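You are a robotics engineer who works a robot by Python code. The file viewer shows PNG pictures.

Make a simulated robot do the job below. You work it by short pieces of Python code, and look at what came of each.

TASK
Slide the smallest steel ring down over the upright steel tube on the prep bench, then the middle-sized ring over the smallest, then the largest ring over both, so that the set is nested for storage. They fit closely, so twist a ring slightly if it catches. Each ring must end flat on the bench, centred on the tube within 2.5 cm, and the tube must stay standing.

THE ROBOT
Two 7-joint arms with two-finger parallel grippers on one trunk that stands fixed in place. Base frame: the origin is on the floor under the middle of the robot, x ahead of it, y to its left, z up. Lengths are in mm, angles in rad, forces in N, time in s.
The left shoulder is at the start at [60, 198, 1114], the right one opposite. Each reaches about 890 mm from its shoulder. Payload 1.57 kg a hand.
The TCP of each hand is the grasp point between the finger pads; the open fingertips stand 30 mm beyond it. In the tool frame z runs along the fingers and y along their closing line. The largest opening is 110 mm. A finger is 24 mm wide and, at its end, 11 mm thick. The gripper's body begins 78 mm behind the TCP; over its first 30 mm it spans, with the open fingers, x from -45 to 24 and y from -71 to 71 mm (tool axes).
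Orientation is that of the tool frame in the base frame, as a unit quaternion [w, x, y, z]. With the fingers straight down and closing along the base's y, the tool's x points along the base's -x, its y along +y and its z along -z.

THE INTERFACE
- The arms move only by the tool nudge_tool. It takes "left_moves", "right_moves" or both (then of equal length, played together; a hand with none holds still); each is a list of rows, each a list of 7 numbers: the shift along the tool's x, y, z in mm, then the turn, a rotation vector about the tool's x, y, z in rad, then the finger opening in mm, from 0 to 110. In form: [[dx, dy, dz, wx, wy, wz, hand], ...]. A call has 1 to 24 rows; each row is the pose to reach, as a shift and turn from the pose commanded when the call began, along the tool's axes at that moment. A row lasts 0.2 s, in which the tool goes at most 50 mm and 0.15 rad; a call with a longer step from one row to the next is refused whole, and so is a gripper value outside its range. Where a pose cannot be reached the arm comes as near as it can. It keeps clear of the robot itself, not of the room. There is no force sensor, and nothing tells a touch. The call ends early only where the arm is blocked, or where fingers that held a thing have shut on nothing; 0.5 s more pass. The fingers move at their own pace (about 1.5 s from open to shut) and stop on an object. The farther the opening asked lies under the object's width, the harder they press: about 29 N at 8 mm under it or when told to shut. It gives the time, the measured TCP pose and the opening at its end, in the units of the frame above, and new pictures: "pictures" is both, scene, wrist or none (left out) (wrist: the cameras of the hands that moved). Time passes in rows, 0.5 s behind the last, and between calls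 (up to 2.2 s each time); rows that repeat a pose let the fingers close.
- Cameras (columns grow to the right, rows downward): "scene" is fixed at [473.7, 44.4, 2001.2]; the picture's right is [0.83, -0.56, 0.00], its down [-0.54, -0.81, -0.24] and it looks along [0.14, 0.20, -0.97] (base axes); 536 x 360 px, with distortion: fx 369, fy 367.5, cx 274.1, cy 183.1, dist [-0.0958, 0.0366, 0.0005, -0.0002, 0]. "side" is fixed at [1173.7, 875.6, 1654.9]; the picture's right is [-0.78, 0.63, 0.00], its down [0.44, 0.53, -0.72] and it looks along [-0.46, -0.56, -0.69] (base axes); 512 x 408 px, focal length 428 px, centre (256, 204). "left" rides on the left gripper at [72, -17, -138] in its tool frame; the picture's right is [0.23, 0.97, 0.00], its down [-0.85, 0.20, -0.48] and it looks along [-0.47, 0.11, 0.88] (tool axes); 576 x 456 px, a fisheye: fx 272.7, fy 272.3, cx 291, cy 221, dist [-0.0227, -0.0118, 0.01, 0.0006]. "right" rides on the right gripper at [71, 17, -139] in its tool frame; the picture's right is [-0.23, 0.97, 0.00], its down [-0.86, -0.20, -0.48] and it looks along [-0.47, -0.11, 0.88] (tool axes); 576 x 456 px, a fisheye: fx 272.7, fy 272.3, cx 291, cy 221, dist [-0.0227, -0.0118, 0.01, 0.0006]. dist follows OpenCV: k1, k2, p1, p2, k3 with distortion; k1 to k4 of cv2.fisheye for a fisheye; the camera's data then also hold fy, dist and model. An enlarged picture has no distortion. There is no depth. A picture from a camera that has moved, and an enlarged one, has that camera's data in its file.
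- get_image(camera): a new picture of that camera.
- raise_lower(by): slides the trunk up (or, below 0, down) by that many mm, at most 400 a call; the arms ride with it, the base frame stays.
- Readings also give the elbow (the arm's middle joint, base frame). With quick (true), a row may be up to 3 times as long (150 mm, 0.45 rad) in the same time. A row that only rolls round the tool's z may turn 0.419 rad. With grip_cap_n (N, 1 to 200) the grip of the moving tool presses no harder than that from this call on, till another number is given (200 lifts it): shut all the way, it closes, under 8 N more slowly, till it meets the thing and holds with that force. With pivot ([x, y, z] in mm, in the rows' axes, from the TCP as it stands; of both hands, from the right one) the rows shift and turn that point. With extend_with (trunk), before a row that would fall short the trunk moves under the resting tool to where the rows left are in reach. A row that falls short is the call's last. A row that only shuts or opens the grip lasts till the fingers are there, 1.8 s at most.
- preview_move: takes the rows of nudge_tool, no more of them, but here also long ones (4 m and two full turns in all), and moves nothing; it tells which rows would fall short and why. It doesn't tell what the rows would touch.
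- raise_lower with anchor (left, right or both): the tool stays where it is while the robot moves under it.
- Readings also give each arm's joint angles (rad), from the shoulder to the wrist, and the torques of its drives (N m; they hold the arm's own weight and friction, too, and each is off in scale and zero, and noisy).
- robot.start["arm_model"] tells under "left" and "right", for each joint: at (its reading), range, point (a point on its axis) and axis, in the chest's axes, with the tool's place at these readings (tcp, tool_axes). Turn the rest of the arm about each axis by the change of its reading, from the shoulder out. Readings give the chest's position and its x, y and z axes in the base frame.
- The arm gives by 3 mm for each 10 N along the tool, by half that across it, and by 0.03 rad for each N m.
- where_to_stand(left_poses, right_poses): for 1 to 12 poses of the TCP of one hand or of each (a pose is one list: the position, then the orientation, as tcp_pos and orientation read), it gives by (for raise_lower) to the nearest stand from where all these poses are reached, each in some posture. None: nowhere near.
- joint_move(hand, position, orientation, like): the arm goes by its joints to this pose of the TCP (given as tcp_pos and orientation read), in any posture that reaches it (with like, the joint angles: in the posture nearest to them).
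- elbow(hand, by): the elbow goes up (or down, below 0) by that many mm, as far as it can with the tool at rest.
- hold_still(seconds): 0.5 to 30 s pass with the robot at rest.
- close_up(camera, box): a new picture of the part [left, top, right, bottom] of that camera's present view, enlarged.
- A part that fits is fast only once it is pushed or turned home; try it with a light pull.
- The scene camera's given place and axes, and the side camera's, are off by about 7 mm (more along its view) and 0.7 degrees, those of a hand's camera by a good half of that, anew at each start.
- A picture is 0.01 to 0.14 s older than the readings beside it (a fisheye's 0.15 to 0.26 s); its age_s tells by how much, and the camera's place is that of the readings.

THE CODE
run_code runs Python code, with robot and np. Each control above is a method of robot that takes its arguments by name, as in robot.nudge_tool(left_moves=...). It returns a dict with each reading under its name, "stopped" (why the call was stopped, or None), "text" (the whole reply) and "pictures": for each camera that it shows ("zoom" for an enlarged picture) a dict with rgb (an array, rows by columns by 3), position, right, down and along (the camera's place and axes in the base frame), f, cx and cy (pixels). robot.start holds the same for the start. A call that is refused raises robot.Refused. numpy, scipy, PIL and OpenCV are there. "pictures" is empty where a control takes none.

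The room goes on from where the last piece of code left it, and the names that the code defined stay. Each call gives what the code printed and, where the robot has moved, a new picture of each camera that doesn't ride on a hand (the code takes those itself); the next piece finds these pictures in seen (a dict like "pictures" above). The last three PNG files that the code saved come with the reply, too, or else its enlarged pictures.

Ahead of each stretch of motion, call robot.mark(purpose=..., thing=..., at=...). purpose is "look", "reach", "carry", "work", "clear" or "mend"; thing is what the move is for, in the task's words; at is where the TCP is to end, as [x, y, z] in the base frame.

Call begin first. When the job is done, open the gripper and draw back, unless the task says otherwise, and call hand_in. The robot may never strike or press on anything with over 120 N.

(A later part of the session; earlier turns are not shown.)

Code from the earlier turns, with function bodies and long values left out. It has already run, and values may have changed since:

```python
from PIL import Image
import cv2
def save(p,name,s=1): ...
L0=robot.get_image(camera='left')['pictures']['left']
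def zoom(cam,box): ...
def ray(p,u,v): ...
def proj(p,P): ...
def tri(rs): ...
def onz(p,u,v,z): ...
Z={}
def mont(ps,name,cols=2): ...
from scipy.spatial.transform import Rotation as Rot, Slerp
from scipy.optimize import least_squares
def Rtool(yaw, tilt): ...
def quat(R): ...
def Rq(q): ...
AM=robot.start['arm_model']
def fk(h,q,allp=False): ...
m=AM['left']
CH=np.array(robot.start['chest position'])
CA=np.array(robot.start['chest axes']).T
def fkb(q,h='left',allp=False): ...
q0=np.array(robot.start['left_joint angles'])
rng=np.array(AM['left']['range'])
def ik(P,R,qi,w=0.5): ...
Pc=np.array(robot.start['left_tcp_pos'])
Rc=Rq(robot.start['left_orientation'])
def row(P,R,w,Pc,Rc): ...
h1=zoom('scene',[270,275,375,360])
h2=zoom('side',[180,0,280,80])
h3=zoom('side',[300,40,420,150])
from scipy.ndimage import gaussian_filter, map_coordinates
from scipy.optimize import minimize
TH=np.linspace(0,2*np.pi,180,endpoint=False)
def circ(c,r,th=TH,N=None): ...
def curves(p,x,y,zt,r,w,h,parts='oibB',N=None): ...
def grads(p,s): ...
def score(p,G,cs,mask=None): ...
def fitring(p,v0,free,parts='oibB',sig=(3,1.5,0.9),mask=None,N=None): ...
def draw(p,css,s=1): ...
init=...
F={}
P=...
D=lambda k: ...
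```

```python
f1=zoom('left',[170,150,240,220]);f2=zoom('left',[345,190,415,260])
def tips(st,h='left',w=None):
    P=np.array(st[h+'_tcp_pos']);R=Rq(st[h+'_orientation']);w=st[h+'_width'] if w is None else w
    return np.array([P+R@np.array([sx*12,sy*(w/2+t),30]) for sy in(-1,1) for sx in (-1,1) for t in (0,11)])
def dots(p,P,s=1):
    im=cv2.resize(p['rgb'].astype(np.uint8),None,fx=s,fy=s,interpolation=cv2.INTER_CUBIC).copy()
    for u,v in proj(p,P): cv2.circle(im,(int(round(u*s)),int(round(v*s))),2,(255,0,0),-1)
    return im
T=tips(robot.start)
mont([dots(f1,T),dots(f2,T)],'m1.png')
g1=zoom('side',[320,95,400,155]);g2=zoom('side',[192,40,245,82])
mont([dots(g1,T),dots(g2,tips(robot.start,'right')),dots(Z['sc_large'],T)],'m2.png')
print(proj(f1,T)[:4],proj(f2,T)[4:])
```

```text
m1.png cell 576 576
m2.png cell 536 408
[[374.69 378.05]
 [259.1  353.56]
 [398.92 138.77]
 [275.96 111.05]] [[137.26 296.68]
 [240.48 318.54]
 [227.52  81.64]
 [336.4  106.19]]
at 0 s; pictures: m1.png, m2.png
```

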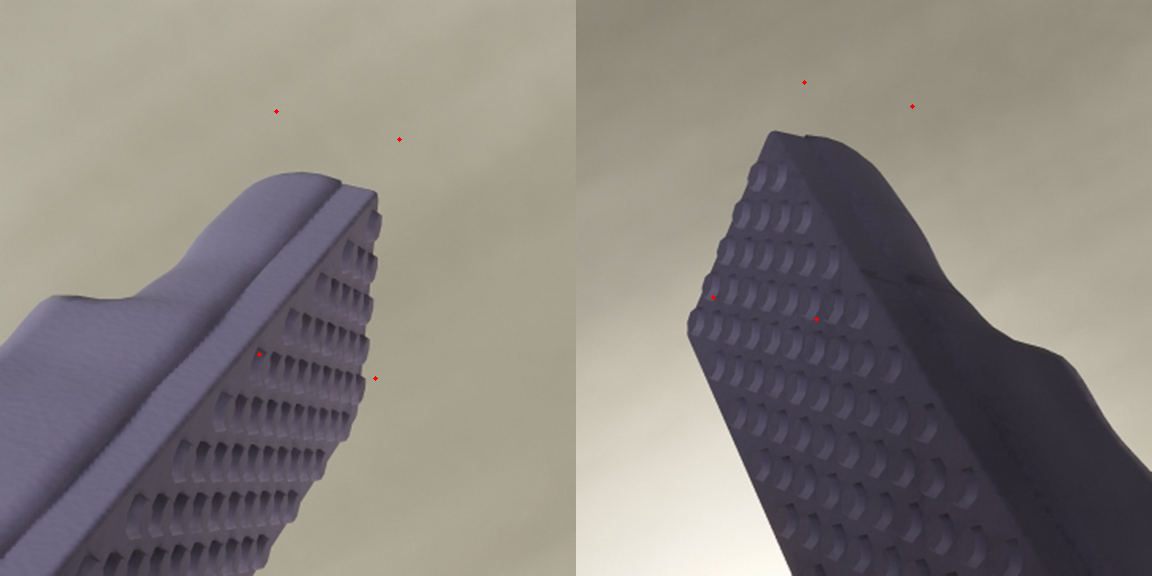

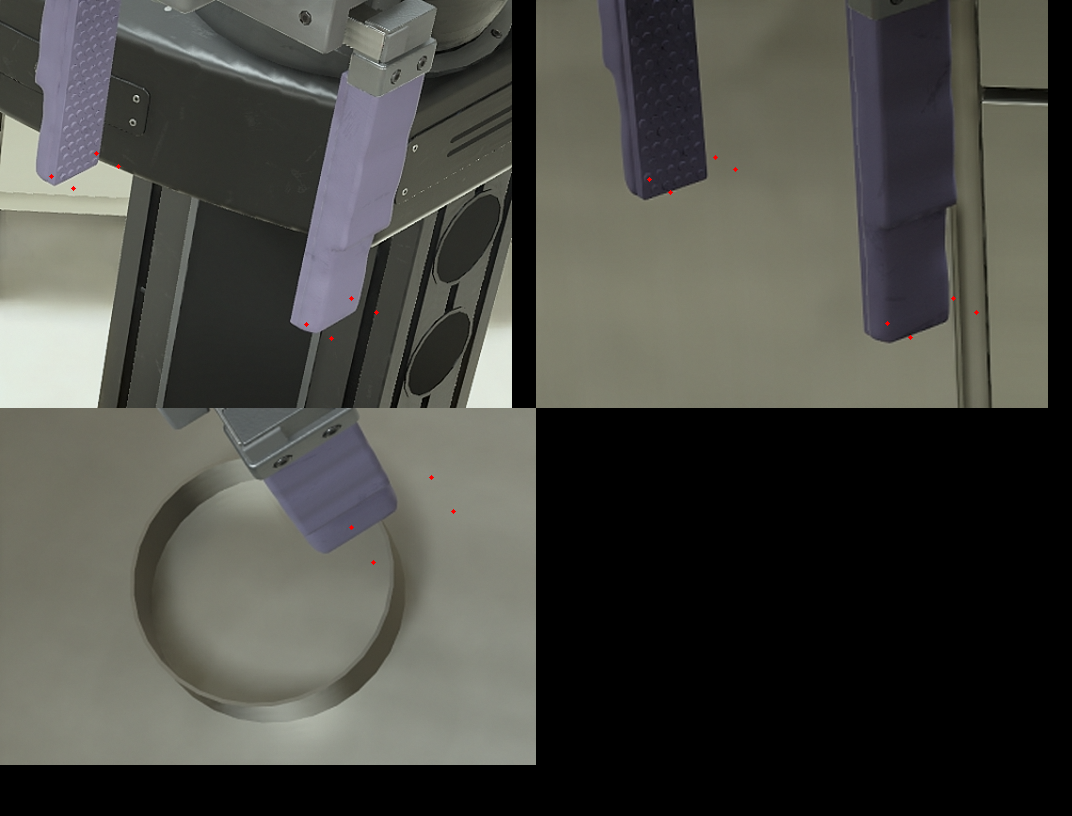

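```python
RAD={'small':30,'mid':35,'large':40,'tube':12};HT={'small':25,'mid':25,'large':25,'tube':75};WALL=1.25
def fit3(p,obj,P0,**kw):
    return fitring(p,[P0[0],P0[1],P0[2],RAD[obj],WALL,HT[obj]],[0,1,2],**kw)
def camR(p): return np.array([p['right'],p['down'],p['along']]).T
OBS=[]  # (cam, pic, obj, point in camera frame)
CN={'sc':'scene','si':'side','l':'left','r':'right'}
for k in F:
    cam,obj=k.split('_');p=Z[k]
    v=fitring(p,[F[k][0],F[k][1],F[k][2],RAD[obj],WALL,HT[obj]],[0,1,3],sig=(2,1.2,0.8))
    Pc_=camR(p).T@(v[:3]-p['position'])*RAD[obj]/v[3]
    print(k,v,p['position']+camR(p)@Pc_)
    OBS.append((CN[cam],p,obj,Pc_,0.02 if k in('r_large','l_small','sc_tube','si_tube') else 0.004))
def tp(st,h,v): return np.array(st[h+'_tcp_pos'])+Rq(st[h+'_orientation'])@np.array(v)
S=robot.start
FO=[('left',f1,tp(S,'left',[11,-55.6,30]),(377,192),0.6),('left',f1,tp(S,'left',[-11,-55.6,30]),(358,408),0.8),('left',f2,tp(S,'left',[11,55.6,30]),(198,131),0.6),('left',f2,tp(S,'left',[-11,55.6,30]),(114,330),0.8),
('side',g1,tp(S,'left',[-11,-55.6,30]),(55,185),1),('side',g1,tp(S,'left',[11,-55.6,30]),(98,165),1),('side',g1,tp(S,'left',[-11,55.6,30]),(291,321),1),
('side',g2,tp(S,'right',[-11,-55.6,30]),(109,199),2),('side',g2,tp(S,'right',[11,-55.6,30]),(171,179),2),('side',g2,tp(S,'right',[-11,55.6,30]),(329,332),2),
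('scene',Z['sc_large'],tp(S,'left',[11.5,-66,30]),(322,147),1.5),('scene',Z['sc_large'],tp(S,'left',[-11.5,-66,30]),(401,101),1.5)]
CAMS=['scene','side','left','right']
def corr(p,c):
    q=dict(p);R=camR(p);q['position']=p['position']+R@c[:3];R2=R@Rot.from_rotvec(c[3:]).as_matrix()
    q['right'],q['down'],q['along']=R2.T;return q
def BA(verbose=True):
    global CC,OP,ZT,SC
    objs=sorted(set(o[2] for o in OBS))
    def unpack(x):
        cc={c:x[6*i:6*i+6]*np.r_[1,1,1,.001,.001,.001] for i,c in enumerate(CAMS)}
        zt,sc=x[24],1+x[25]/1000
        op={o:np.r_[x[26+2*i:28+2*i],zt+HT[o.split('@')[0]]*sc] for i,o in enumerate(objs)}
        return cc,op,zt,sc
    def f(x,pr=False):
        cc,op,zt,sc=unpack(x);r=[]
        for c in CAMS:
            s=(np.r_[5,5,9,.008,.008,.008] if c in('scene','side') else np.r_[3,3,4,.005,.005,.005]);r+=list(cc[c]/s)
        r.append((sc-1)/0.01)
        for cam,p,o,Pc_,sd in OBS:
            q=corr(p,cc[cam]);X=camR(q).T@(op[o]-q['position']);e=X-Pc_*sc;d=Pc_/np.linalg.norm(Pc_)
            el=e@d;et=e-el*d;r+=list(et/0.5)+[el/np.hypot(0.5,sd*np.linalg.norm(Pc_))]
            if pr: print(cam,o,et,round(el,2))
        for cam,p,P,uv,s in FO:
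            q=corr(p,cc[cam]);o,d=ray(q,*uv);e=np.cross(P-o,d);r+=list(e/s)
            if pr: print(' tip',cam,round(np.linalg.norm(e),2),end=';')
        return np.array(r)
    x0=np.r_[np.zeros(24),898,0,np.concatenate([[(o[1]['position']+camR(o[1])@o[3])[:2] for o in OBS if o[2]==ob][0] for ob in objs])]
    s=least_squares(f,x0);CC,OP,ZT,SC=unpack(s.x)
    if verbose: f(s.x,True)
    cov=np.linalg.inv(s.jac.T@s.jac)
    print('\n',{c:CC[c]*np.r_[1,1,1,1e3,1e3,1e3] for c in CC},'\n',OP,'table',ZT,'scale',SC,'sd',np.sqrt(np.diag(cov))[24:])
BA()
TILT=np.radians(48)
for o,yaws in (('small',(-30,-15,0,15)),('mid',(-20,-10,0)),('large',(-30,0,20,40,60,80)),('tube',(0,))):
    for y in yaws:
        R=Rtool(np.radians(y),TILT);P=OP[o].copy();P[2]=930;P[:2]-=12*np.array([np.cos(np.radians(y)),np.sin(np.radians(y))])
        q,e=ik(P,R,q0);print(o,y,q,round(e,2),fkb(q,allp=True)[2][3],fkb(q,allp=True)[2][5])
```

```text
sc_small [641.91  64.26 923.    29.93   1.25  25.  ] [642.28  64.26 920.61]
sc_mid [736.03  94.31 923.    34.91   1.25  25.  ] [736.68  94.39 920.26]
sc_large [434.7  374.9  923.    40.12   1.25  25.  ] [434.81 373.84 926.29]
si_small [659.68  52.43 923.    29.89   1.25  25.  ] [657.72  49.27 920.08]
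si_mid [753.63  83.68 923.    34.86   1.25  25.  ] [751.92  80.45 919.91]
si_large [448.53 358.19 923.    39.96   1.25  25.  ] [447.78 357.62 922.11]
l_large [452.32 363.24 923.    39.87   1.25  25.  ] [452.49 363.27 921.84]
l_small [659.19  55.3  923.    29.73   1.25  25.  ] [661.5   52.55 919.88]
r_large [440.93 382.62 923.    41.26   1.25  25.  ] [441.16 368.87 933.53]
sc_tube [873.28 215.65 971.    12.08   1.25  75.  ] [870.48 214.39 978.16]
si_tube [887.92 204.07 971.    12.1    1.25  75.  ] [890.27 209.59 976.54]
scene small [-0.02  0.02  0.  ] -0.49
scene mid [-0.01 -0.03  0.  ] -0.15
scene large [0.06 0.09 0.01] 0.97
side small [0.08 0.06 0.01] -0.4
side mid [-0.02 -0.05 -0.01] -0.37
side large [-0.03  0.09  0.01] 0.4
left large [ 0.16 -0.07 -0.03] -0.39
left small [-0.09  0.1  -0.08] -2.55
right large [-0.05  0.02  0.11] 1.79
scene tube [ 0.04 -0.04 -0.01] 8.85
side tube [ 0.04 -0.05  0.01] 9.07
 tip left 0.2; tip left 0.21; tip left 0.31; tip left 0.6; tip side 0.51; tip side 0.38; tip side 0.19; tip side 0.29; tip side 0.94; tip side 0.89; tip scene 0.18; tip scene 0.57;
 {'scene': array([ 2.77, -0.2 ,  1.5 , -0.75, 10.9 , -5.59]), 'side': array([ 2.66,  0.63, -0.96,  1.39,  2.11,  7.26]), 'left': array([ 2.48, -3.23, -3.53,  1.48, -1.36, -1.76]), 'right': array([-1.71,  0.82,  7.26, -3.45, -6.  , -0.23])} 
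 {'large': array([446.84, 363.99, 924.89]), 'mid': array([748.48,  86.14, 924.89]), 'small': array([654.4 ,  55.81, 924.89]), 'tube': array([884.28, 207.82, 974.72])} table 899.9752379748059 scale 0.9965948818983953 sd [1.19 3.56 0.71 0.6  1.03 1.56 0.9  1.41 1.33 1.62]
small -30 [-0.05  0.65  0.04  1.91 -0.38 -0.14 -0.19] 0.0 [ 274.32  262.87 1328.77] [ 487.59  152.09 1092.59]
small -15 [-0.56  0.72 -0.43  1.96  0.04 -0.24 -0.11] 0.0 [ 259.72  168.54 1349.6 ] [ 468.35  105.64 1092.59]
small 0 [-0.97  0.93 -0.79  1.93  0.35 -0.18  0.1 ] 0.0 [ 230.15   65.61 1337.09] [ 461.79   55.8  1092.58]
small 15 [-0.41  0.8  -0.01  1.82 -1.8   0.74  2.11] 0.01 [ 286.81  170.62 1323.89] [ 468.36    6.04 1092.61]
mid -20 [-0.13  0.83 -0.09  1.55 -0.23 -0.01 -0.16] 0.0 [ 309.92  231.74 1294.66] [ 567.49  151.99 1092.59]
mid -10 [-0.44  0.89 -0.42  1.57 -0.02 -0.06 -0.01] 0.0 [ 301.58  164.11 1305.64] [ 558.8   119.56 1092.58]
mid 0 [-0.69  1.02 -0.7   1.56  0.16 -0.02  0.18] 0.0 [ 288.64   96.73 1297.55] [ 555.87   86.13 1092.58]
large -30 [-1.03 -0.91 -1.6   2.25 -0.79  0.46 -0.83] 0.0 [ -33.98  476.34 1213.71] [ 280.05  460.24 1092.62]
large 0 [ 0.09  0.06 -0.61  2.55 -0.83 -0.46  0.09] 0.0 [ 105.85  326.49 1392.77] [ 254.24  363.97 1092.58]
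large 20 [-0.92  0.64 -1.47  2.57 -0.53 -0.59  0.63] 20.58 [ 201.34  162.26 1387.93] [ 286.59  309.14 1096.9 ]
large 40 [-0.21  0.22 -0.4   2.57 -2.27  0.76  2.58] 7.82 [ 160.56  292.09 1392.12] [ 308.53  240.68 1093.79]
large 60 [-0.2   0.35 -0.23  2.43 -1.81  0.95  2.58] 0.01 [ 196.27  275.57 1381.8 ] [ 350.49  197.26 1092.63]
large 80 [-1.19  1.39 -1.4   2.21  0.36  0.44  1.24] 0.0 [ 206.21  -37.61 1252.94] [ 413.35  174.32 1092.57]
tube 0 [-0.07  1.27 -0.29  0.65 -0.1   0.39  0.02] 0.0 [ 364.35  208.05 1172.57] [ 691.67  207.8  1092.58]
at 0 s; pictures: none, as the robot has not moved
```

```python
sc0=corr(S['pictures']['scene'],CC['scene']);si0=corr(S['pictures']['side'],CC['side']);l0=corr(L0,CC['left'])
print('press plate',[onz(l0,u/2,v/2,908) for u,v in((757,168),(963,82),(885,475))])
print('handle',tri([ray(sc0,102,58),ray(si0,495,63)]),'tape',tri([ray(sc0,397,178),ray(si0,113,209)]))
ST=S
def cur(): return np.array(ST['left_tcp_pos'],float),Rq(ST['left_orientation'])
WCMD=110.
def plan(ctrl,R1,w1,vmax=42,wmax=0.12,nmin=3,rspan=(0,1),wspan=(0,1)):
    # Bezier through control points from the present pose, eased in and out
    from math import comb
    P0,R0=cur();C=np.array([P0]+[np.array(c,float) for c in ctrl]);n=len(C)-1
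    t=np.linspace(0,1,400);B=sum(comb(n,i)*(t**i*(1-t)**(n-i))[:,None]*C[i] for i in range(n+1))
    s=np.r_[0,np.cumsum(np.linalg.norm(np.diff(B,axis=0),axis=1))];L=s[-1];s/=max(L,1e-9)
    rv=Rot.from_matrix(R0.T@R1).as_rotvec();ang=np.linalg.norm(rv)/(rspan[1]-rspan[0])
    tt=np.linspace(0,1,400);vel=np.minimum(1,np.minimum(tt,1-tt)/0.25+0.05);pos=np.cumsum(vel);pos-=pos[0];pos/=pos[-1];pk=1/vel.mean()
    N=int(min(24,max(nmin,np.ceil(pk*L/vmax),np.ceil(pk*ang/wmax))))
    rows=[];poses=[]
    for k in range(1,N+1):
        u=np.interp(k/N,tt,pos);P=np.array([np.interp(u,s,B[:,j]) for j in range(3)])
        ur=np.clip((u-rspan[0])/(rspan[1]-rspan[0]),0,1);uw=np.clip((u-wspan[0])/(wspan[1]-wspan[0]),0,1)
        R=R0@Rot.from_rotvec(rv*ur).as_matrix();rows.append(row(P,R,WCMD+(w1-WCMD)*uw,P0,R0));poses.append((P,R))
    return rows,poses
def show(r):
    R=Rq(r['left_orientation']);z=R[:,2]
    print('stopped',r['stopped'],'t',r['time'],'pos',r['left_tcp_pos'],'tilt %.2f yaw %.2f yz %.2f'%(np.degrees(np.arccos(-z[2])),np.degrees(np.arctan2(-R[0,1],R[1,1])),np.degrees(R[2,1])),'w',r['left_width'],'q',r['left_joint angles'],'elbow',r['left_elbow'],'chest',r['chest position'],'tq',r['left_joint torques'])
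def go(rows,**kw):
    global ST,WCMD
    ST=robot.nudge_tool(left_moves=rows,**kw);WCMD=rows[-1][6];show(ST);return ST
def hv(y): return np.array([np.cos(y),np.sin(y),0])
UP=np.array([0,0,1.])
def grasp_pose(o,y): return np.r_[OP[o][:2],ZT+32.5]-12*hv(y),Rtool(y,TILT)
y1=np.radians(-18)
G,RG=grasp_pose('small',y1)
pre=G+50*UP-25*hv(y1)
rows,poses=plan([pre+70*UP-40*hv(y1),pre],RG,88)
print(len(rows),robot.preview_move(left_moves=rows)['text'])
robot.mark(purpose='reach',thing='smallest steel ring',at=[float(x) for x in G])
go(rows)
def zat(cam,P,half,base=None):
    b=robot.get_image(camera=cam)['pictures'][cam] if base is None else base
    uv=proj(corr(b,CC[cam]),P)[0];H,W=b['rgb'].shape[:2];hy=half if cam in('left','right') else half*H/W
    return zoom(cam,[max(0,uv[0]-half),max(0,uv[1]-hy),min(W,uv[0]+half),min(H,uv[1]+hy)])
L1=robot.get_image(camera='left')['pictures']['left']
def model(p,o): b=o.split('@')[0];return curves(p,*OP[o],RAD[b]*SC,WALL,HT[b]*SC)
q=corr(L1,CC['left']);Image.fromarray(draw(q,[model(q,o) for o in('small','mid','tube')],2)).save('L1.png')
```

```text
press plate [array([367.3 , 466.57, 908.  ]), array([226.26, 610.88, 908.  ]), array([566.07, 670.34, 908.  ])]
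handle (array([ 425.7 ,  604.63, 1330.37]), [np.float64(0.07356271785128347), np.float64(0.07356271785139762)]) tape (array([962.73,  66.33, 919.46]), [np.float64(1.1431821257760246), np.float64(1.1431821257761647)])
12 every row is in reach
stopped None t 4.0 pos [620.9, 65.5, 983.9] tilt 48.06 yaw -17.82 yz -0.12 w 87.3 q [-0.826, 0.592, -0.709, 2.058, -0.609, -0.19, 0.543] elbow [207.6, 162.6, 1384.0] chest [1.5, 0.4, 1113.4] tq [-4.09, -9.85, -0.32, -7.02, 0.1, -0.78, -0.01]
at 4 s; pictures: scene, side, L1.png
```

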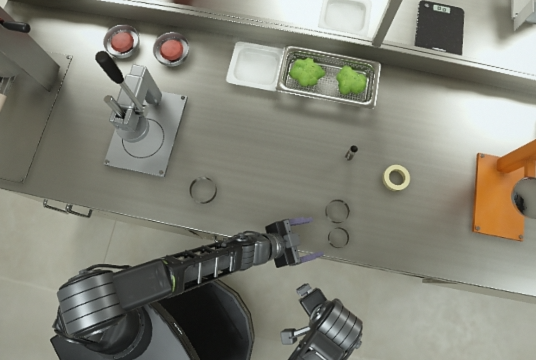

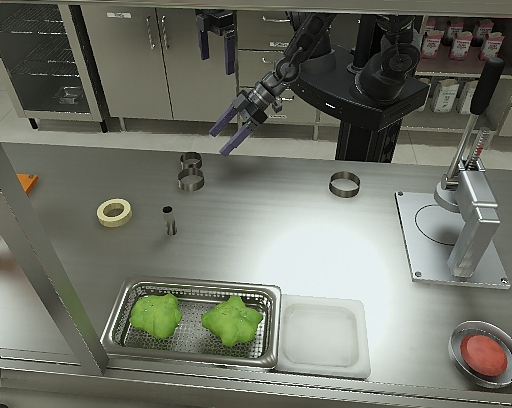

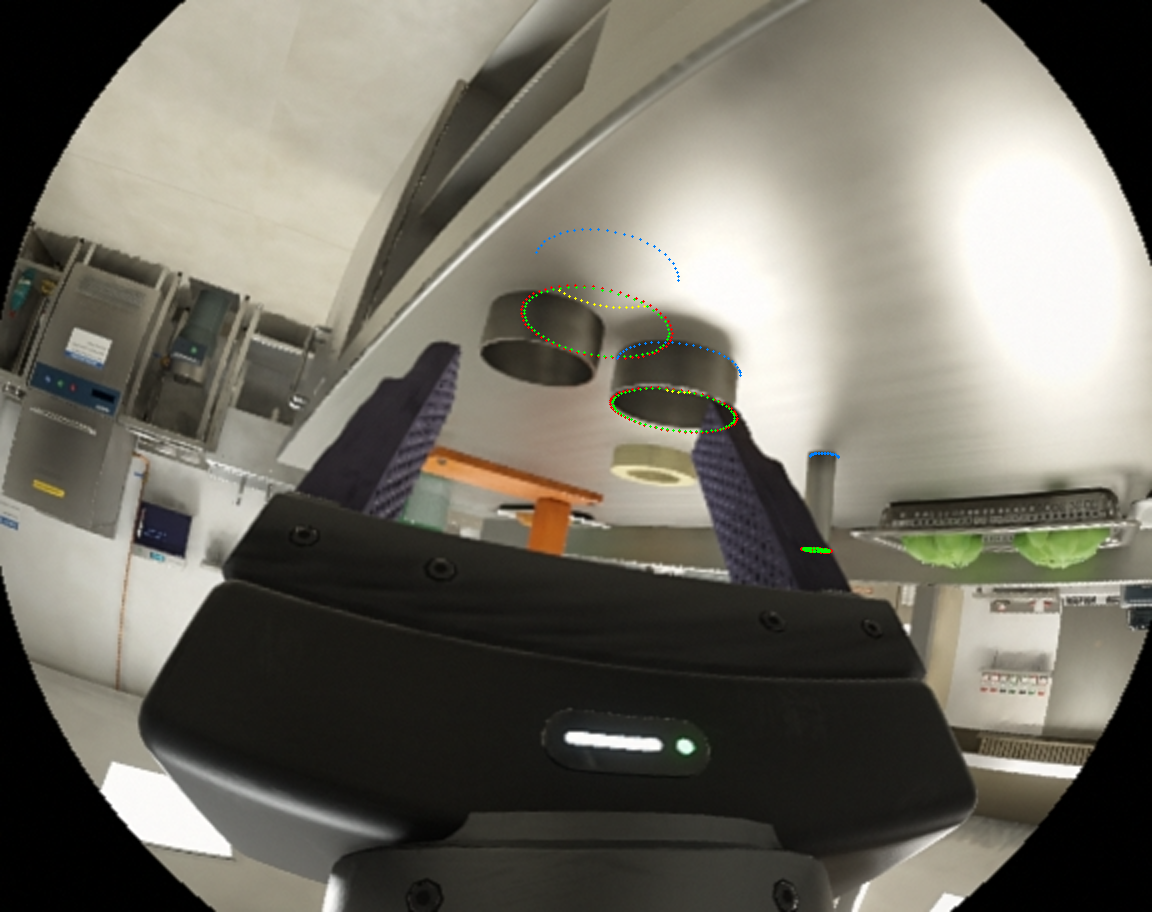

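```python
scn=corr(seen['scene'],CC['scene']);sid=corr(seen['side'],CC['side'])
Pn,e=tri([ray(scn,339,237.5),ray(sid,190.5,158)]);print(Pn,e)
def meas(cam,obj,P,half,parts='oibB',mask=None,free=[0,1,3],sig=(4,2,1.2,0.8),N=None):
    b=obj.split('@')[0]
    p=zat(cam,np.array(P)-UP*HT[b]/2,half);q=corr(p,CC[cam])
    v=fitring(q,[P[0],P[1],P[2],RAD[b]*SC,WALL,HT[b]*SC],free,sig=sig,parts=parts,mask=mask,N=N)
    Pc_=camR(q).T@(v[:3]-q['position'])*RAD[b]/v[3]
    print(cam,obj,v)
    return p,q,v,Pc_,draw(q,[curves(q,*v,N=N)])
Pn[2]=ZT+25
M=[meas('scene','small',Pn,26),meas('side','small',Pn,24),meas('left','small',Pn,45),meas('left','mid',OP['mid'],45),meas('scene','mid',OP['mid'],26),meas('side','tube',OP['tube'],26),meas('scene','large',OP['large'],26)]
mont([m[4] for m in M[:4]],'m1.png');mont([m[4] for m in M[4:]],'m2.png')
```

```text
[704.25  19.34 923.58] [np.float64(0.6154705742543259), np.float64(0.6154705742544321)]
scene small [704.78  19.78 924.98  29.94   1.25  24.91]
side small [704.82  19.78 924.98  29.89   1.25  24.91]
left small [702.59  20.54 924.98  29.35   1.25  24.91]
left mid [745.41  85.37 924.89  33.97   1.25  24.91]
scene mid [748.58  86.12 924.89  34.89   1.25  24.91]
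side tube [884.33 207.81 974.72  12.09   1.25  74.74]
scene large [446.84 363.89 924.89  39.87   1.25  24.91]
m1.png cell 576 576
m2.png cell 536 408
at 4 s; pictures: m1.png, m2.png
```

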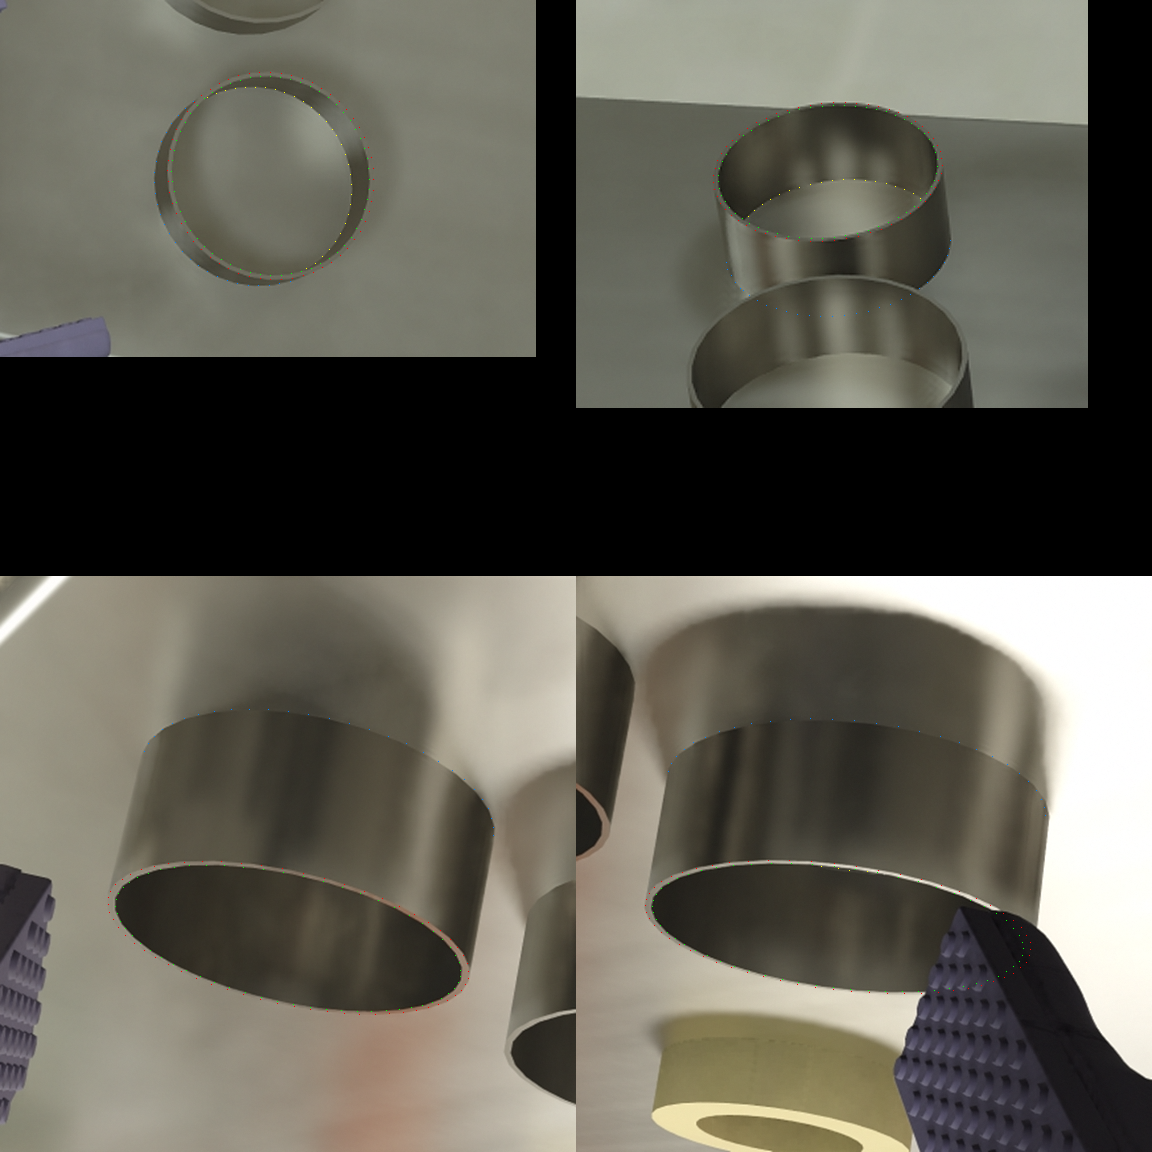

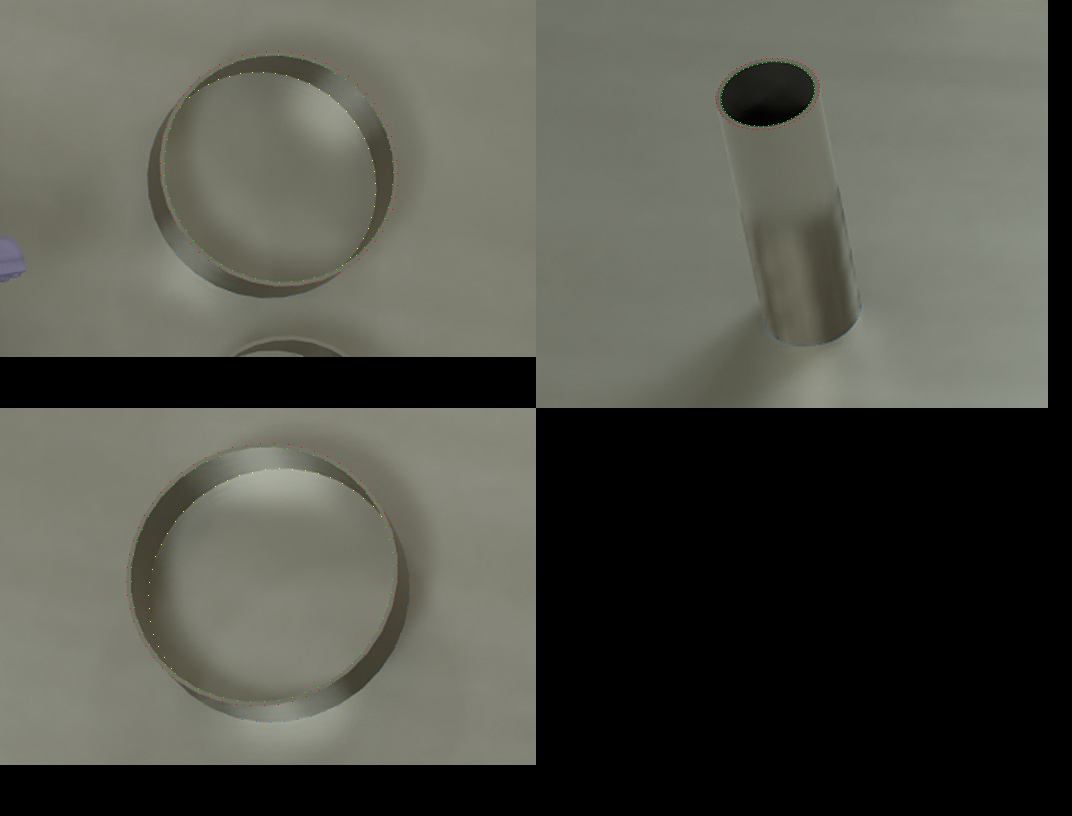

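```python
for m,(cam,o) in zip(M[:4],[('scene','small@2'),('side','small@2'),('left','small@2'),('left','mid')]): OBS.append((cam,m[0],o,m[3],0.004))
BA(False)
def grasp_pose(o,y,s=13): return np.r_[OP[o][:2],ZT+32.5]-s*hv(y),Rtool(y,TILT)
def clearance(P,R,w,o):
    pts=np.array([[x,sy*(w/2+t),z] for sy in(-1,1) for x in np.linspace(-12,12,7) for z in np.linspace(-78,30,37) for t in ((0,5,11) if z>3 else (0,8,17))])@R.T+P
    b=o.split('@')[0];dr=np.linalg.norm(pts[:,:2]-OP[o][:2],axis=1)-RAD[b];dz=np.maximum(pts[:,2]-OP[o][2],0)
    return np.hypot(np.maximum(dr,0),dz).min()
for h in (-18,0,8,12,15,20):
    G,RG=grasp_pose('small@2',np.radians(h));print(h,clearance(G,RG,78,'mid'),ik(G,RG,np.array(ST['left_joint angles'])))
y1=np.radians(14);G,RG=grasp_pose('small@2',y1)
pre=G+32*UP-22*hv(y1)
rows,poses=plan([pre+15*UP-18*hv(y1),pre],RG,78,nmin=8)
PR=np.array(ST['right_tcp_pos']);RR=Rq(ST['right_orientation'])
rows=[[0,0,0,0,0,0,WCMD]]*2+rows
us=[.1,.3,.55,.78,.93,1]+[1]*(len(rows)-6)
rrows=[row(PR+u*np.array([-40,-150,0]),RR,110,PR,RR) for u in us]
print(len(rows),robot.preview_move(left_moves=rows,right_moves=rrows)['text'])
```

```text
{'scene': array([ 3.12,  0.3 , -0.45,  0.04, 11.13, -6.24]), 'side': array([ 1.87,  0.65, -4.27,  0.38,  2.3 ,  6.71]), 'left': array([ 1.77, -3.5 , -4.93, -1.15,  1.81, -0.9 ]), 'right': array([-1.83,  0.85,  7.55, -3.59, -6.3 , -0.29])} 
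 {'large': array([447.03, 364.37, 924.01]), 'mid': array([749.88,  85.83, 924.01]), 'small': array([655.41,  55.41, 924.01]), 'small@2': array([706.01,  19.41, 924.01]), 'tube': array([885.85, 207.89, 973.95])} table 899.0336811551877 scale 0.9988551656206961 sd [0.63 2.38 0.69 0.57 0.9  0.56 0.79 0.71 0.86 0.59 1.12 0.82]
-18 0.0 (array([-0.63,  0.88, -0.53,  1.71, -0.61, -0.15,  0.61]), np.float64(0.0011773893251363283))
0 0.0 (array([-0.96,  1.1 , -0.84,  1.66, -0.28, -0.02,  0.85]), np.float64(0.0015811994635725472))
8 1.661542046467119 (array([-1.03,  1.19, -0.91,  1.6 , -0.25,  0.1 ,  1.02]), np.float64(0.001961156877095273))
12 4.828956589247603 (array([-1.05,  1.23, -0.93,  1.57, -0.26,  0.17,  1.11]), np.float64(0.002100672077999023))
15 7.335156440600741 (array([-1.06,  1.26, -0.94,  1.53, -0.27,  0.22,  1.17]), np.float64(0.0021949819154326246))
20 11.689367453662314 (array([-1.06,  1.29, -0.94,  1.47, -0.29,  0.33,  1.27]), np.float64(0.002359485975376103))
10 every row is in reach
at 4 s; pictures: scene, side
```

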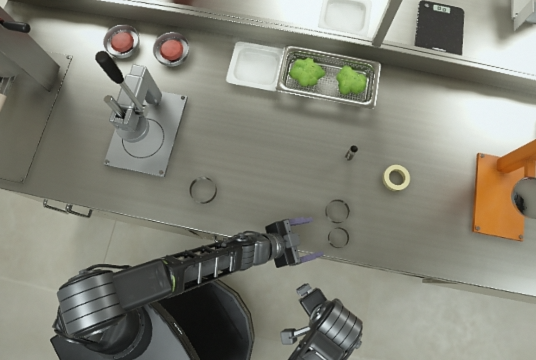

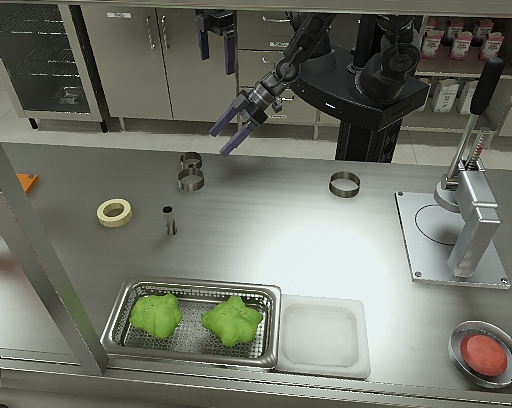

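```python
robot.mark(purpose='reach',thing='smallest steel ring',at=[float(x) for x in G])
go(rows,right_moves=rrows);print(pre,ST['right_tcp_pos'])
M=[meas('scene','small',OP['small@2'],26),meas('side','small',OP['small@2'],30),meas('left','small',OP['small@2'],60)]
L1=robot.get_image(camera='left')['pictures']['left']
q=corr(L1,CC['left']);Image.fromarray(draw(q,[model(q,o) for o in('small@2','mid','tube')],2)).save('L1.png')
p=corr(zat('scene',cur()[0],40),CC['scene']);p2=corr(zat('side',cur()[0],40),CC['side'])
mont([m[4] for m in M]+[dots(p,tips(ST)),dots(p2,tips(ST))],'m1.png',3)
```

```text
stopped None t 7.1 pos [668.8, 11.8, 962.6] tilt 47.78 yaw 13.62 yz 0.12 w 79.8 q [-1.183, 1.197, -1.019, 1.649, -0.024, 0.22, 0.925] elbow [199.0, -15.4, 1292.5] chest [2.9, -0.8, 1114.9] tq [-5.07, -14.36, -5.63, -5.68, -0.15, -0.65, -0.04]
[672.05  10.94 963.53] [480.4, -239.2, 1130.9]
scene small [705.97  19.35 924.01  30.02   1.25  24.97]
side small [705.93  19.48 924.01  30.04   1.25  24.97]
left small [703.06  21.23 924.01  29.68   1.25  24.97]
m1.png cell 576 576
at 7 s; pictures: scene, side, L1.png, m1.png
```

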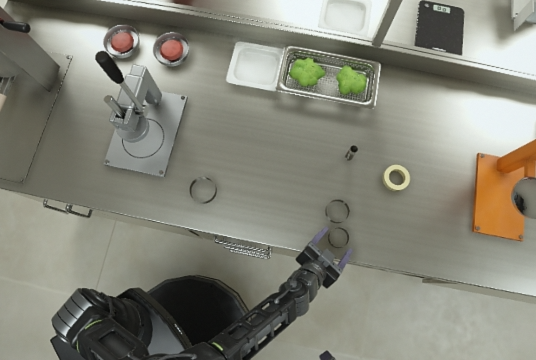

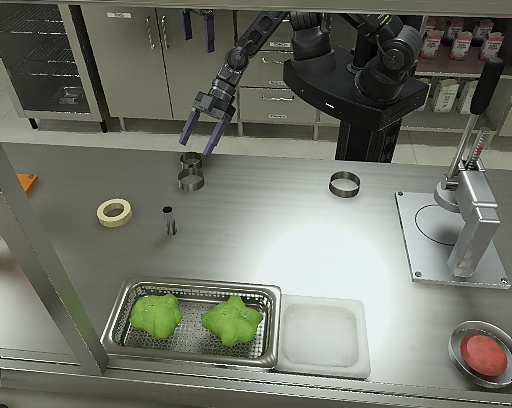

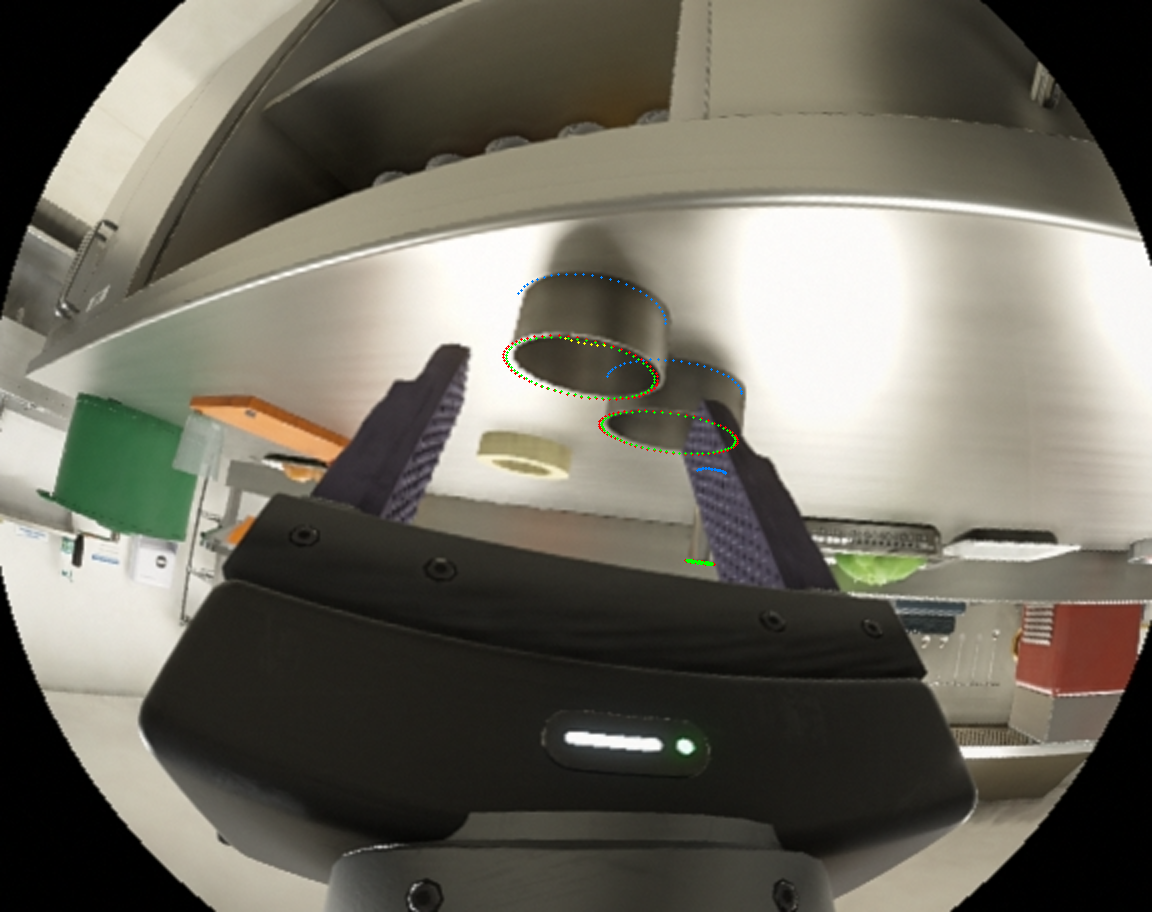

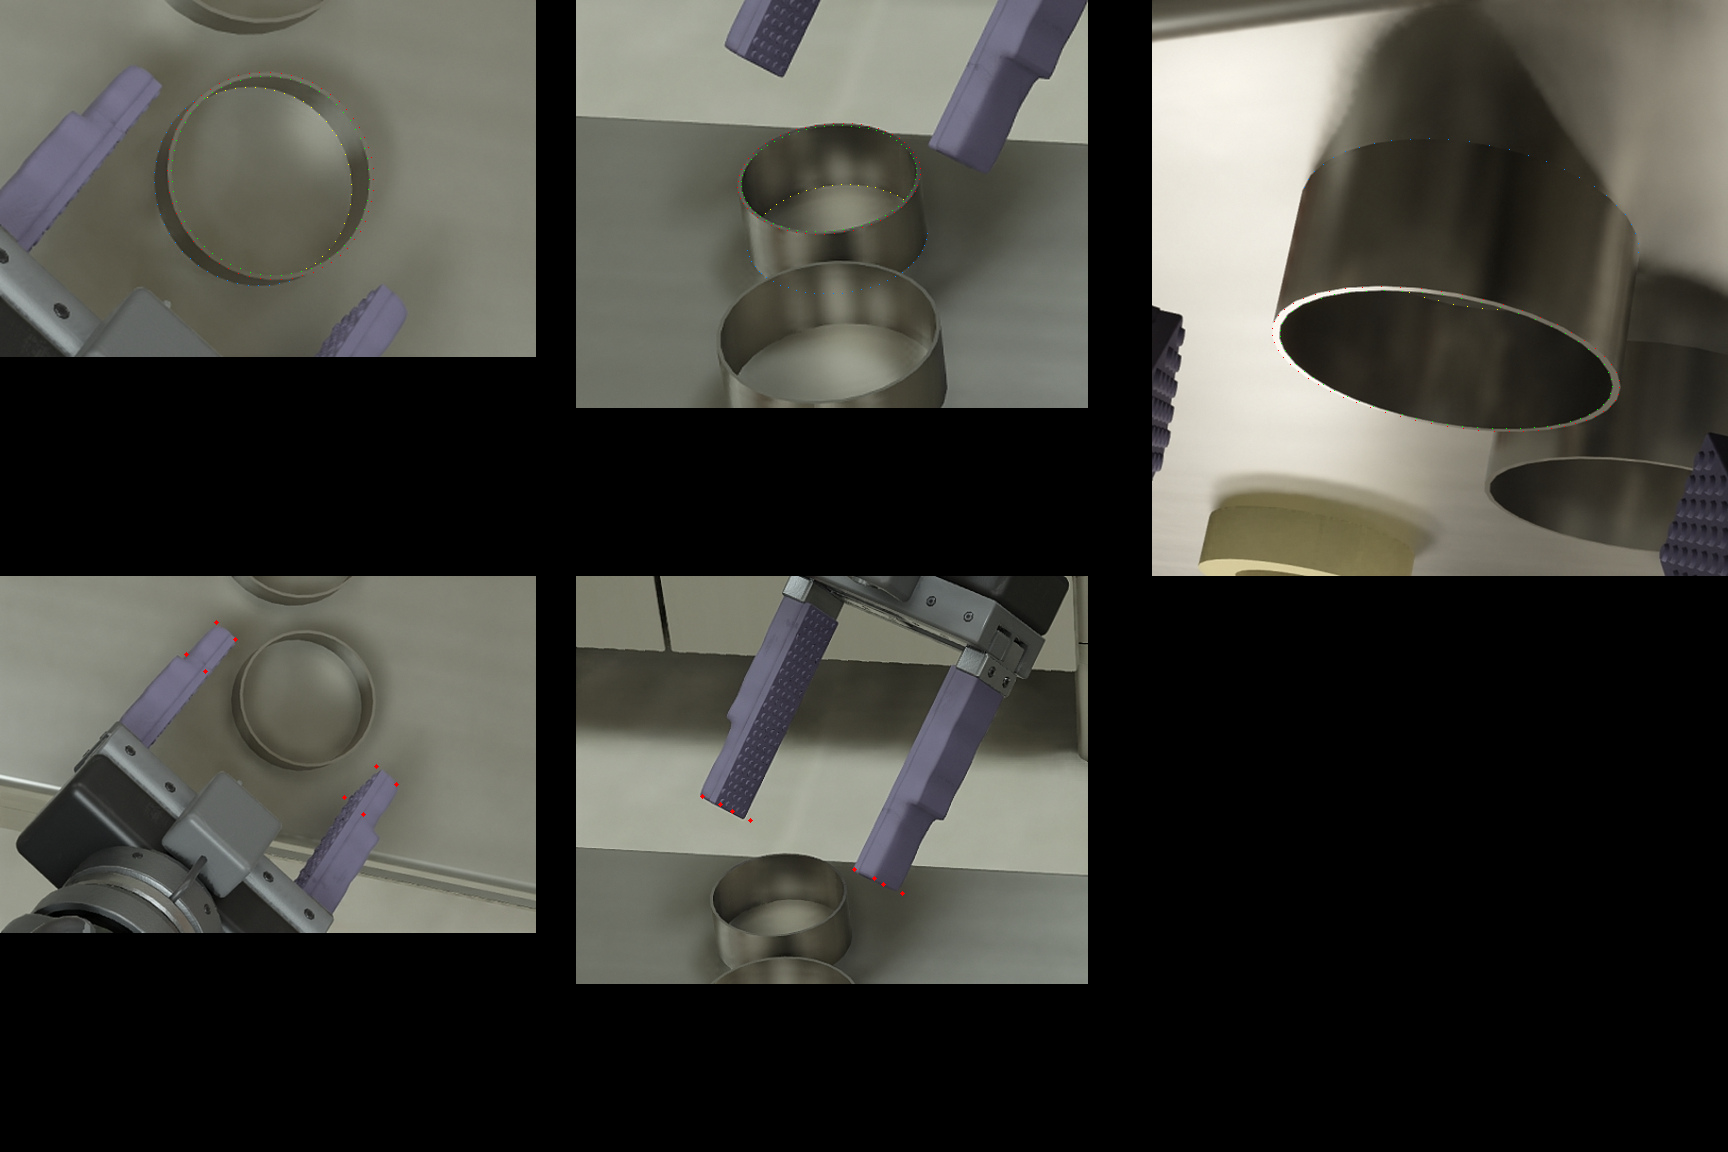

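```python
Rct=Rtool(0,0).T@camR(L0)
def tcp_from_cam(p):
    R=camR(p)@np.linalg.inv(Rct);U,_,Vt=np.linalg.svd(R);R=U@Vt
    return p['position']-R@np.array([72,-17,-138.]),R
def ang(R): return 'tilt %.2f yaw %.2f yz %.2f'%(np.degrees(np.arccos(np.clip(-R[2,2],-1,1))),np.degrees(np.arctan2(-R[0,1],R[1,1])),np.degrees(R[2,1]))
lp=[L0,OBS[-1][1],L1]
for p in lp:
    P,R=tcp_from_cam(p);print(P,ang(R))
print(ST['text'])
for i in range(2):
    r=robot.get_image(camera='left');print(r['text'][:300], r['pictures']['left']['position'])
print(rows[-1])
```

```text
[ 480.8  372.7 1131.8] tilt 0.00 yaw -0.00 yz -0.00
[619.33  64.66 984.15] tilt 48.10 yaw -17.89 yz 0.01
[669.12  10.62 963.94] tilt 47.85 yaw 13.65 yz 0.22
time: 7.1
left_tcp_pos: [668.8, 11.8, 962.6]
left_orientation: [0.402, -0.108, 0.908, 0.049]
left_width: 79.8
left_joint angles: [-1.183, 1.197, -1.019, 1.649, -0.024, 0.22, 0.925]
left_joint torques: [-5.07, -14.36, -5.63, -5.68, -0.15, -0.65, -0.04]
left_elbow: [199.0, -15.4, 1292.5]
right_tcp_pos: [480.4, -239.2, 1130.9]
right_orientation: [-0.001, 0.0, 1.0, 0.001]
right_width: 110.0
right_joint angles: [-0.651, 0.201, -0.606, 1.627, -0.241, 1.375, 0.103]
right_joint torques: [-5.3, -7.65, 3.29, -6.93, -0.02, 0.08, 0.12]
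right_elbow: [146.9, -263.4, 1404.5]
left joints allow a turn about the tool's z of: [4.887, -2.967]
right joints allow a turn about the tool's z of: [3.316, -3.142]
trunk travel left (down, up): [-562.0, 28.0]
chest position: [2.9, -0.8, 1114.9]
chest axes: [[1.0, 0.0, -0.0017], [0.0, 1.0, 0.001], [0.0017, -0.001, 1.0]]
taken [ 526.8  -41.6 1003.1]
taken [ 526.8  -41.6 1003.1]
[-28.501495229629008, -36.24331605180782, 62.30964854036452, -0.41431240420106985, 0.00046603364662615987, -0.36990219509760364, 78.0]
at 7 s; pictures: none, as the robot has not moved
```

```python
l0=corr(L0,CC['left']);R00=Rq(S['left_orientation'])
CT_P=R00.T@(l0['position']-np.array(S['left_tcp_pos']));CT_R=R00.T@camR(l0);print(CT_P)
def wp(p,P=None,R=None):
    if P is None: P,R=cur()
    q=dict(p);q['position']=P+R@CT_P;q['right'],q['down'],q['along']=(R@CT_R).T;return q
def wmeas(obj,P0,half,pose=(None,None),parts='oibB',sig=(5,2.5,1.2,0.8),mask=None,p=None):
    b=obj.split('@')[0]
    if p is None: p=zat('left',np.array(P0)-UP*HT[b]/2,half)
    q=wp(p,*pose)
    v=fitring(q,[P0[0],P0[1],P0[2],RAD[b]*0.998,WALL,HT[b]],[0,1,2],sig=sig,parts=parts,mask=mask)
    return v[:3],draw(q,[curves(q,*v)]),p
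v,im,_=wmeas('small',OP['small@2'],60);print(v,OP['small@2'])
c_=(v+OP['small@2'])/2
G=c_-13*hv(y1)+8*UP
rows,_=plan([G+12*UP-6*hv(y1),G],RG,78,vmax=14,nmin=4)
robot.mark(purpose='reach',thing='smallest steel ring',at=[float(x) for x in G])
go(rows);print(G)
v,im,_=wmeas('small',OP['small@2'],75);P,R=cur();print(v,'ahead',(v-P)@hv(y1),'left',(v-P)@R[:,1],'up',(v-P)[2])
p=corr(zat('scene',cur()[0],40),CC['scene']);p2=corr(zat('side',cur()[0],40),CC['side'])
mont([im,dots(p,tips(ST)),dots(p2,tips(ST))],'m1.png',3)
```

```text
[  75.89  -17.63 -142.39]
[708.    21.95 922.86] [706.01  19.41 924.01]
stopped None t 8.3 pos [695.5, 16.9, 931.9] tilt 48.15 yaw 14.15 yz -0.16 w 79.8 q [-1.086, 1.283, -0.991, 1.55, -0.007, 0.195, 0.939] elbow [228.6, -13.4, 1265.7] chest [3.0, -0.8, 1114.9] tq [-4.84, -15.62, -5.69, -5.65, -0.13, -0.63, -0.04]
[694.39  17.53 931.43]
[712.62  22.28 923.27] ahead 17.908944844812993 left 1.0570849169369159 up -8.629363682589315
m1.png cell 576 576
at 8 s; pictures: scene, side, m1.png
```

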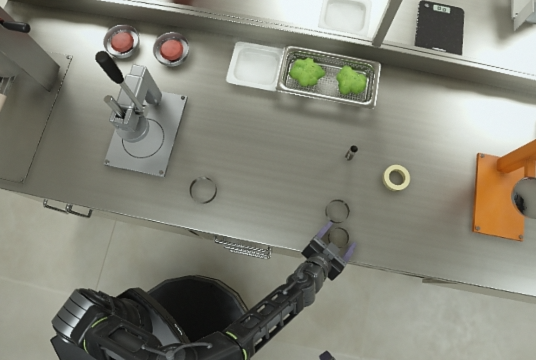

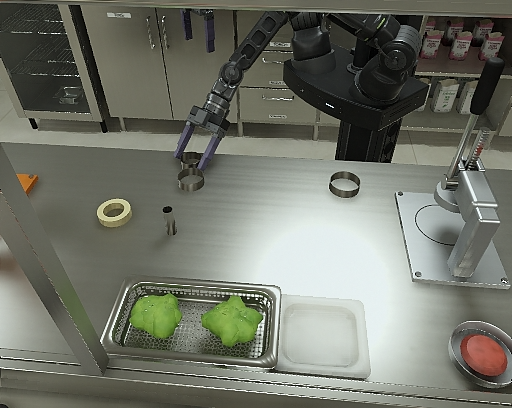

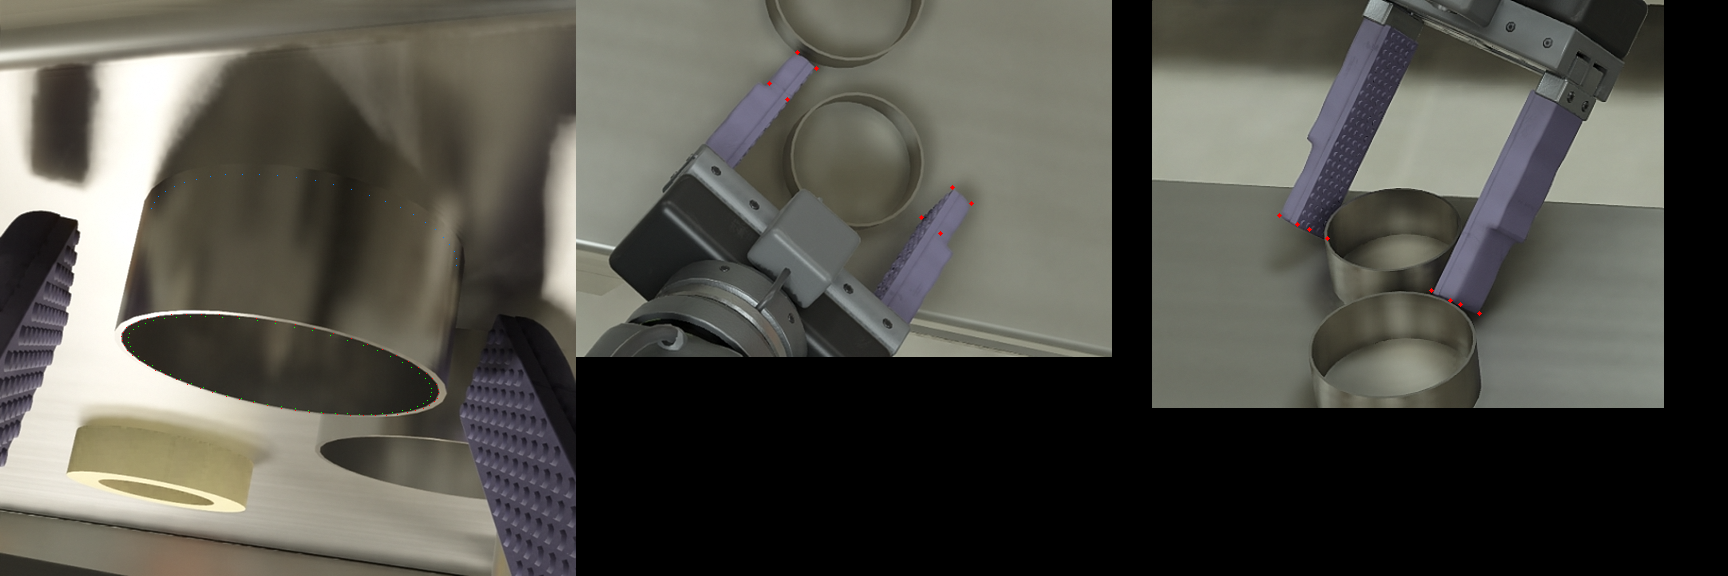

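```python
go([[0,0,0,0,0,0,50]])
assert 55<ST['left_width']<63
P,R=cur();GZ=P[2]
y2=np.radians(2);R2=Rtool(y2,TILT)
over=np.r_[OP['tube'][:2],GZ+95]-13*hv(y2)
rows,poses=plan([P+120*UP,P+120*UP+0.3*np.r_[(over-P)[:2],0],over+25*UP,over],R2,50,vmax=36)
for Pp,Rp in poses: print(Pp,round(np.linalg.norm((Pp+13*hv(y2)-OP['tube'])[:2]),1))
pv=robot.preview_move(left_moves=rows)['text'];print(pv)
assert 'every row' in pv
robot.mark(purpose='carry',thing='smallest steel ring',at=[float(x) for x in over-95*UP])
go(rows);print(over)
P,R=cur();Hc=P+13*hv(y2)-8*UP
L1=robot.get_image(camera='left')['pictures']['left']
q=wp(L1);Image.fromarray(draw(q,[model(q,'tube'),curves(q,*Hc,30,WALL,25)],2)).save('L1.png')
p=corr(zat('scene',Hc-40*UP,32),CC['scene']);p2=corr(zat('side',Hc-55*UP,55),CC['side'])
mont([draw(x,[model(x,'tube'),curves(x,*Hc,30,WALL,25)],1.5) for x in (p,p2)],'m1.png',2)
```

```text
stopped None t 9.5 pos [695.6, 16.5, 932.1] tilt 48.15 yaw 14.15 yz -0.16 w 51.8 q [-1.086, 1.283, -0.991, 1.548, -0.009, 0.197, 0.939] elbow [228.6, -13.4, 1265.7] chest [3.0, -0.8, 1114.9] tq [-4.93, -15.59, -5.81, -5.48, -0.13, -0.56, -0.02]
Traceback (most recent call last):
  File "code15", line 3, in <module>
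    assert 55<ST['left_width']<63
           ^^^^^^^^^^^^^^^^^^^^^^
AssertionError
at 10 s; pictures: scene, side
```

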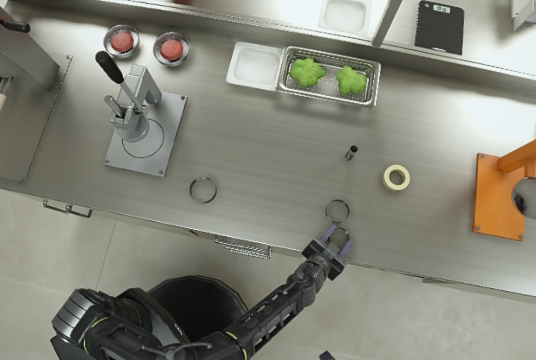

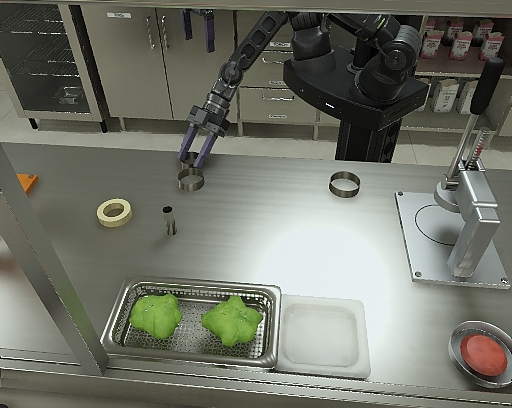

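```python
p=corr(zat('scene',OP['small@2'],24),CC['scene']);p2=corr(zat('side',OP['small@2']-10*UP,26),CC['side']);p3=wp(zat('left',OP['small@2'],85))
mont([draw(x,[model(x,'small@2')],1.5) for x in (p,p2)],'m1.png',2)
Image.fromarray(dots(p3,tips(ST),1.8)).save('L1.png')
```

```text
m1.png cell 804 612
at 10 s; pictures: m1.png, L1.png
```

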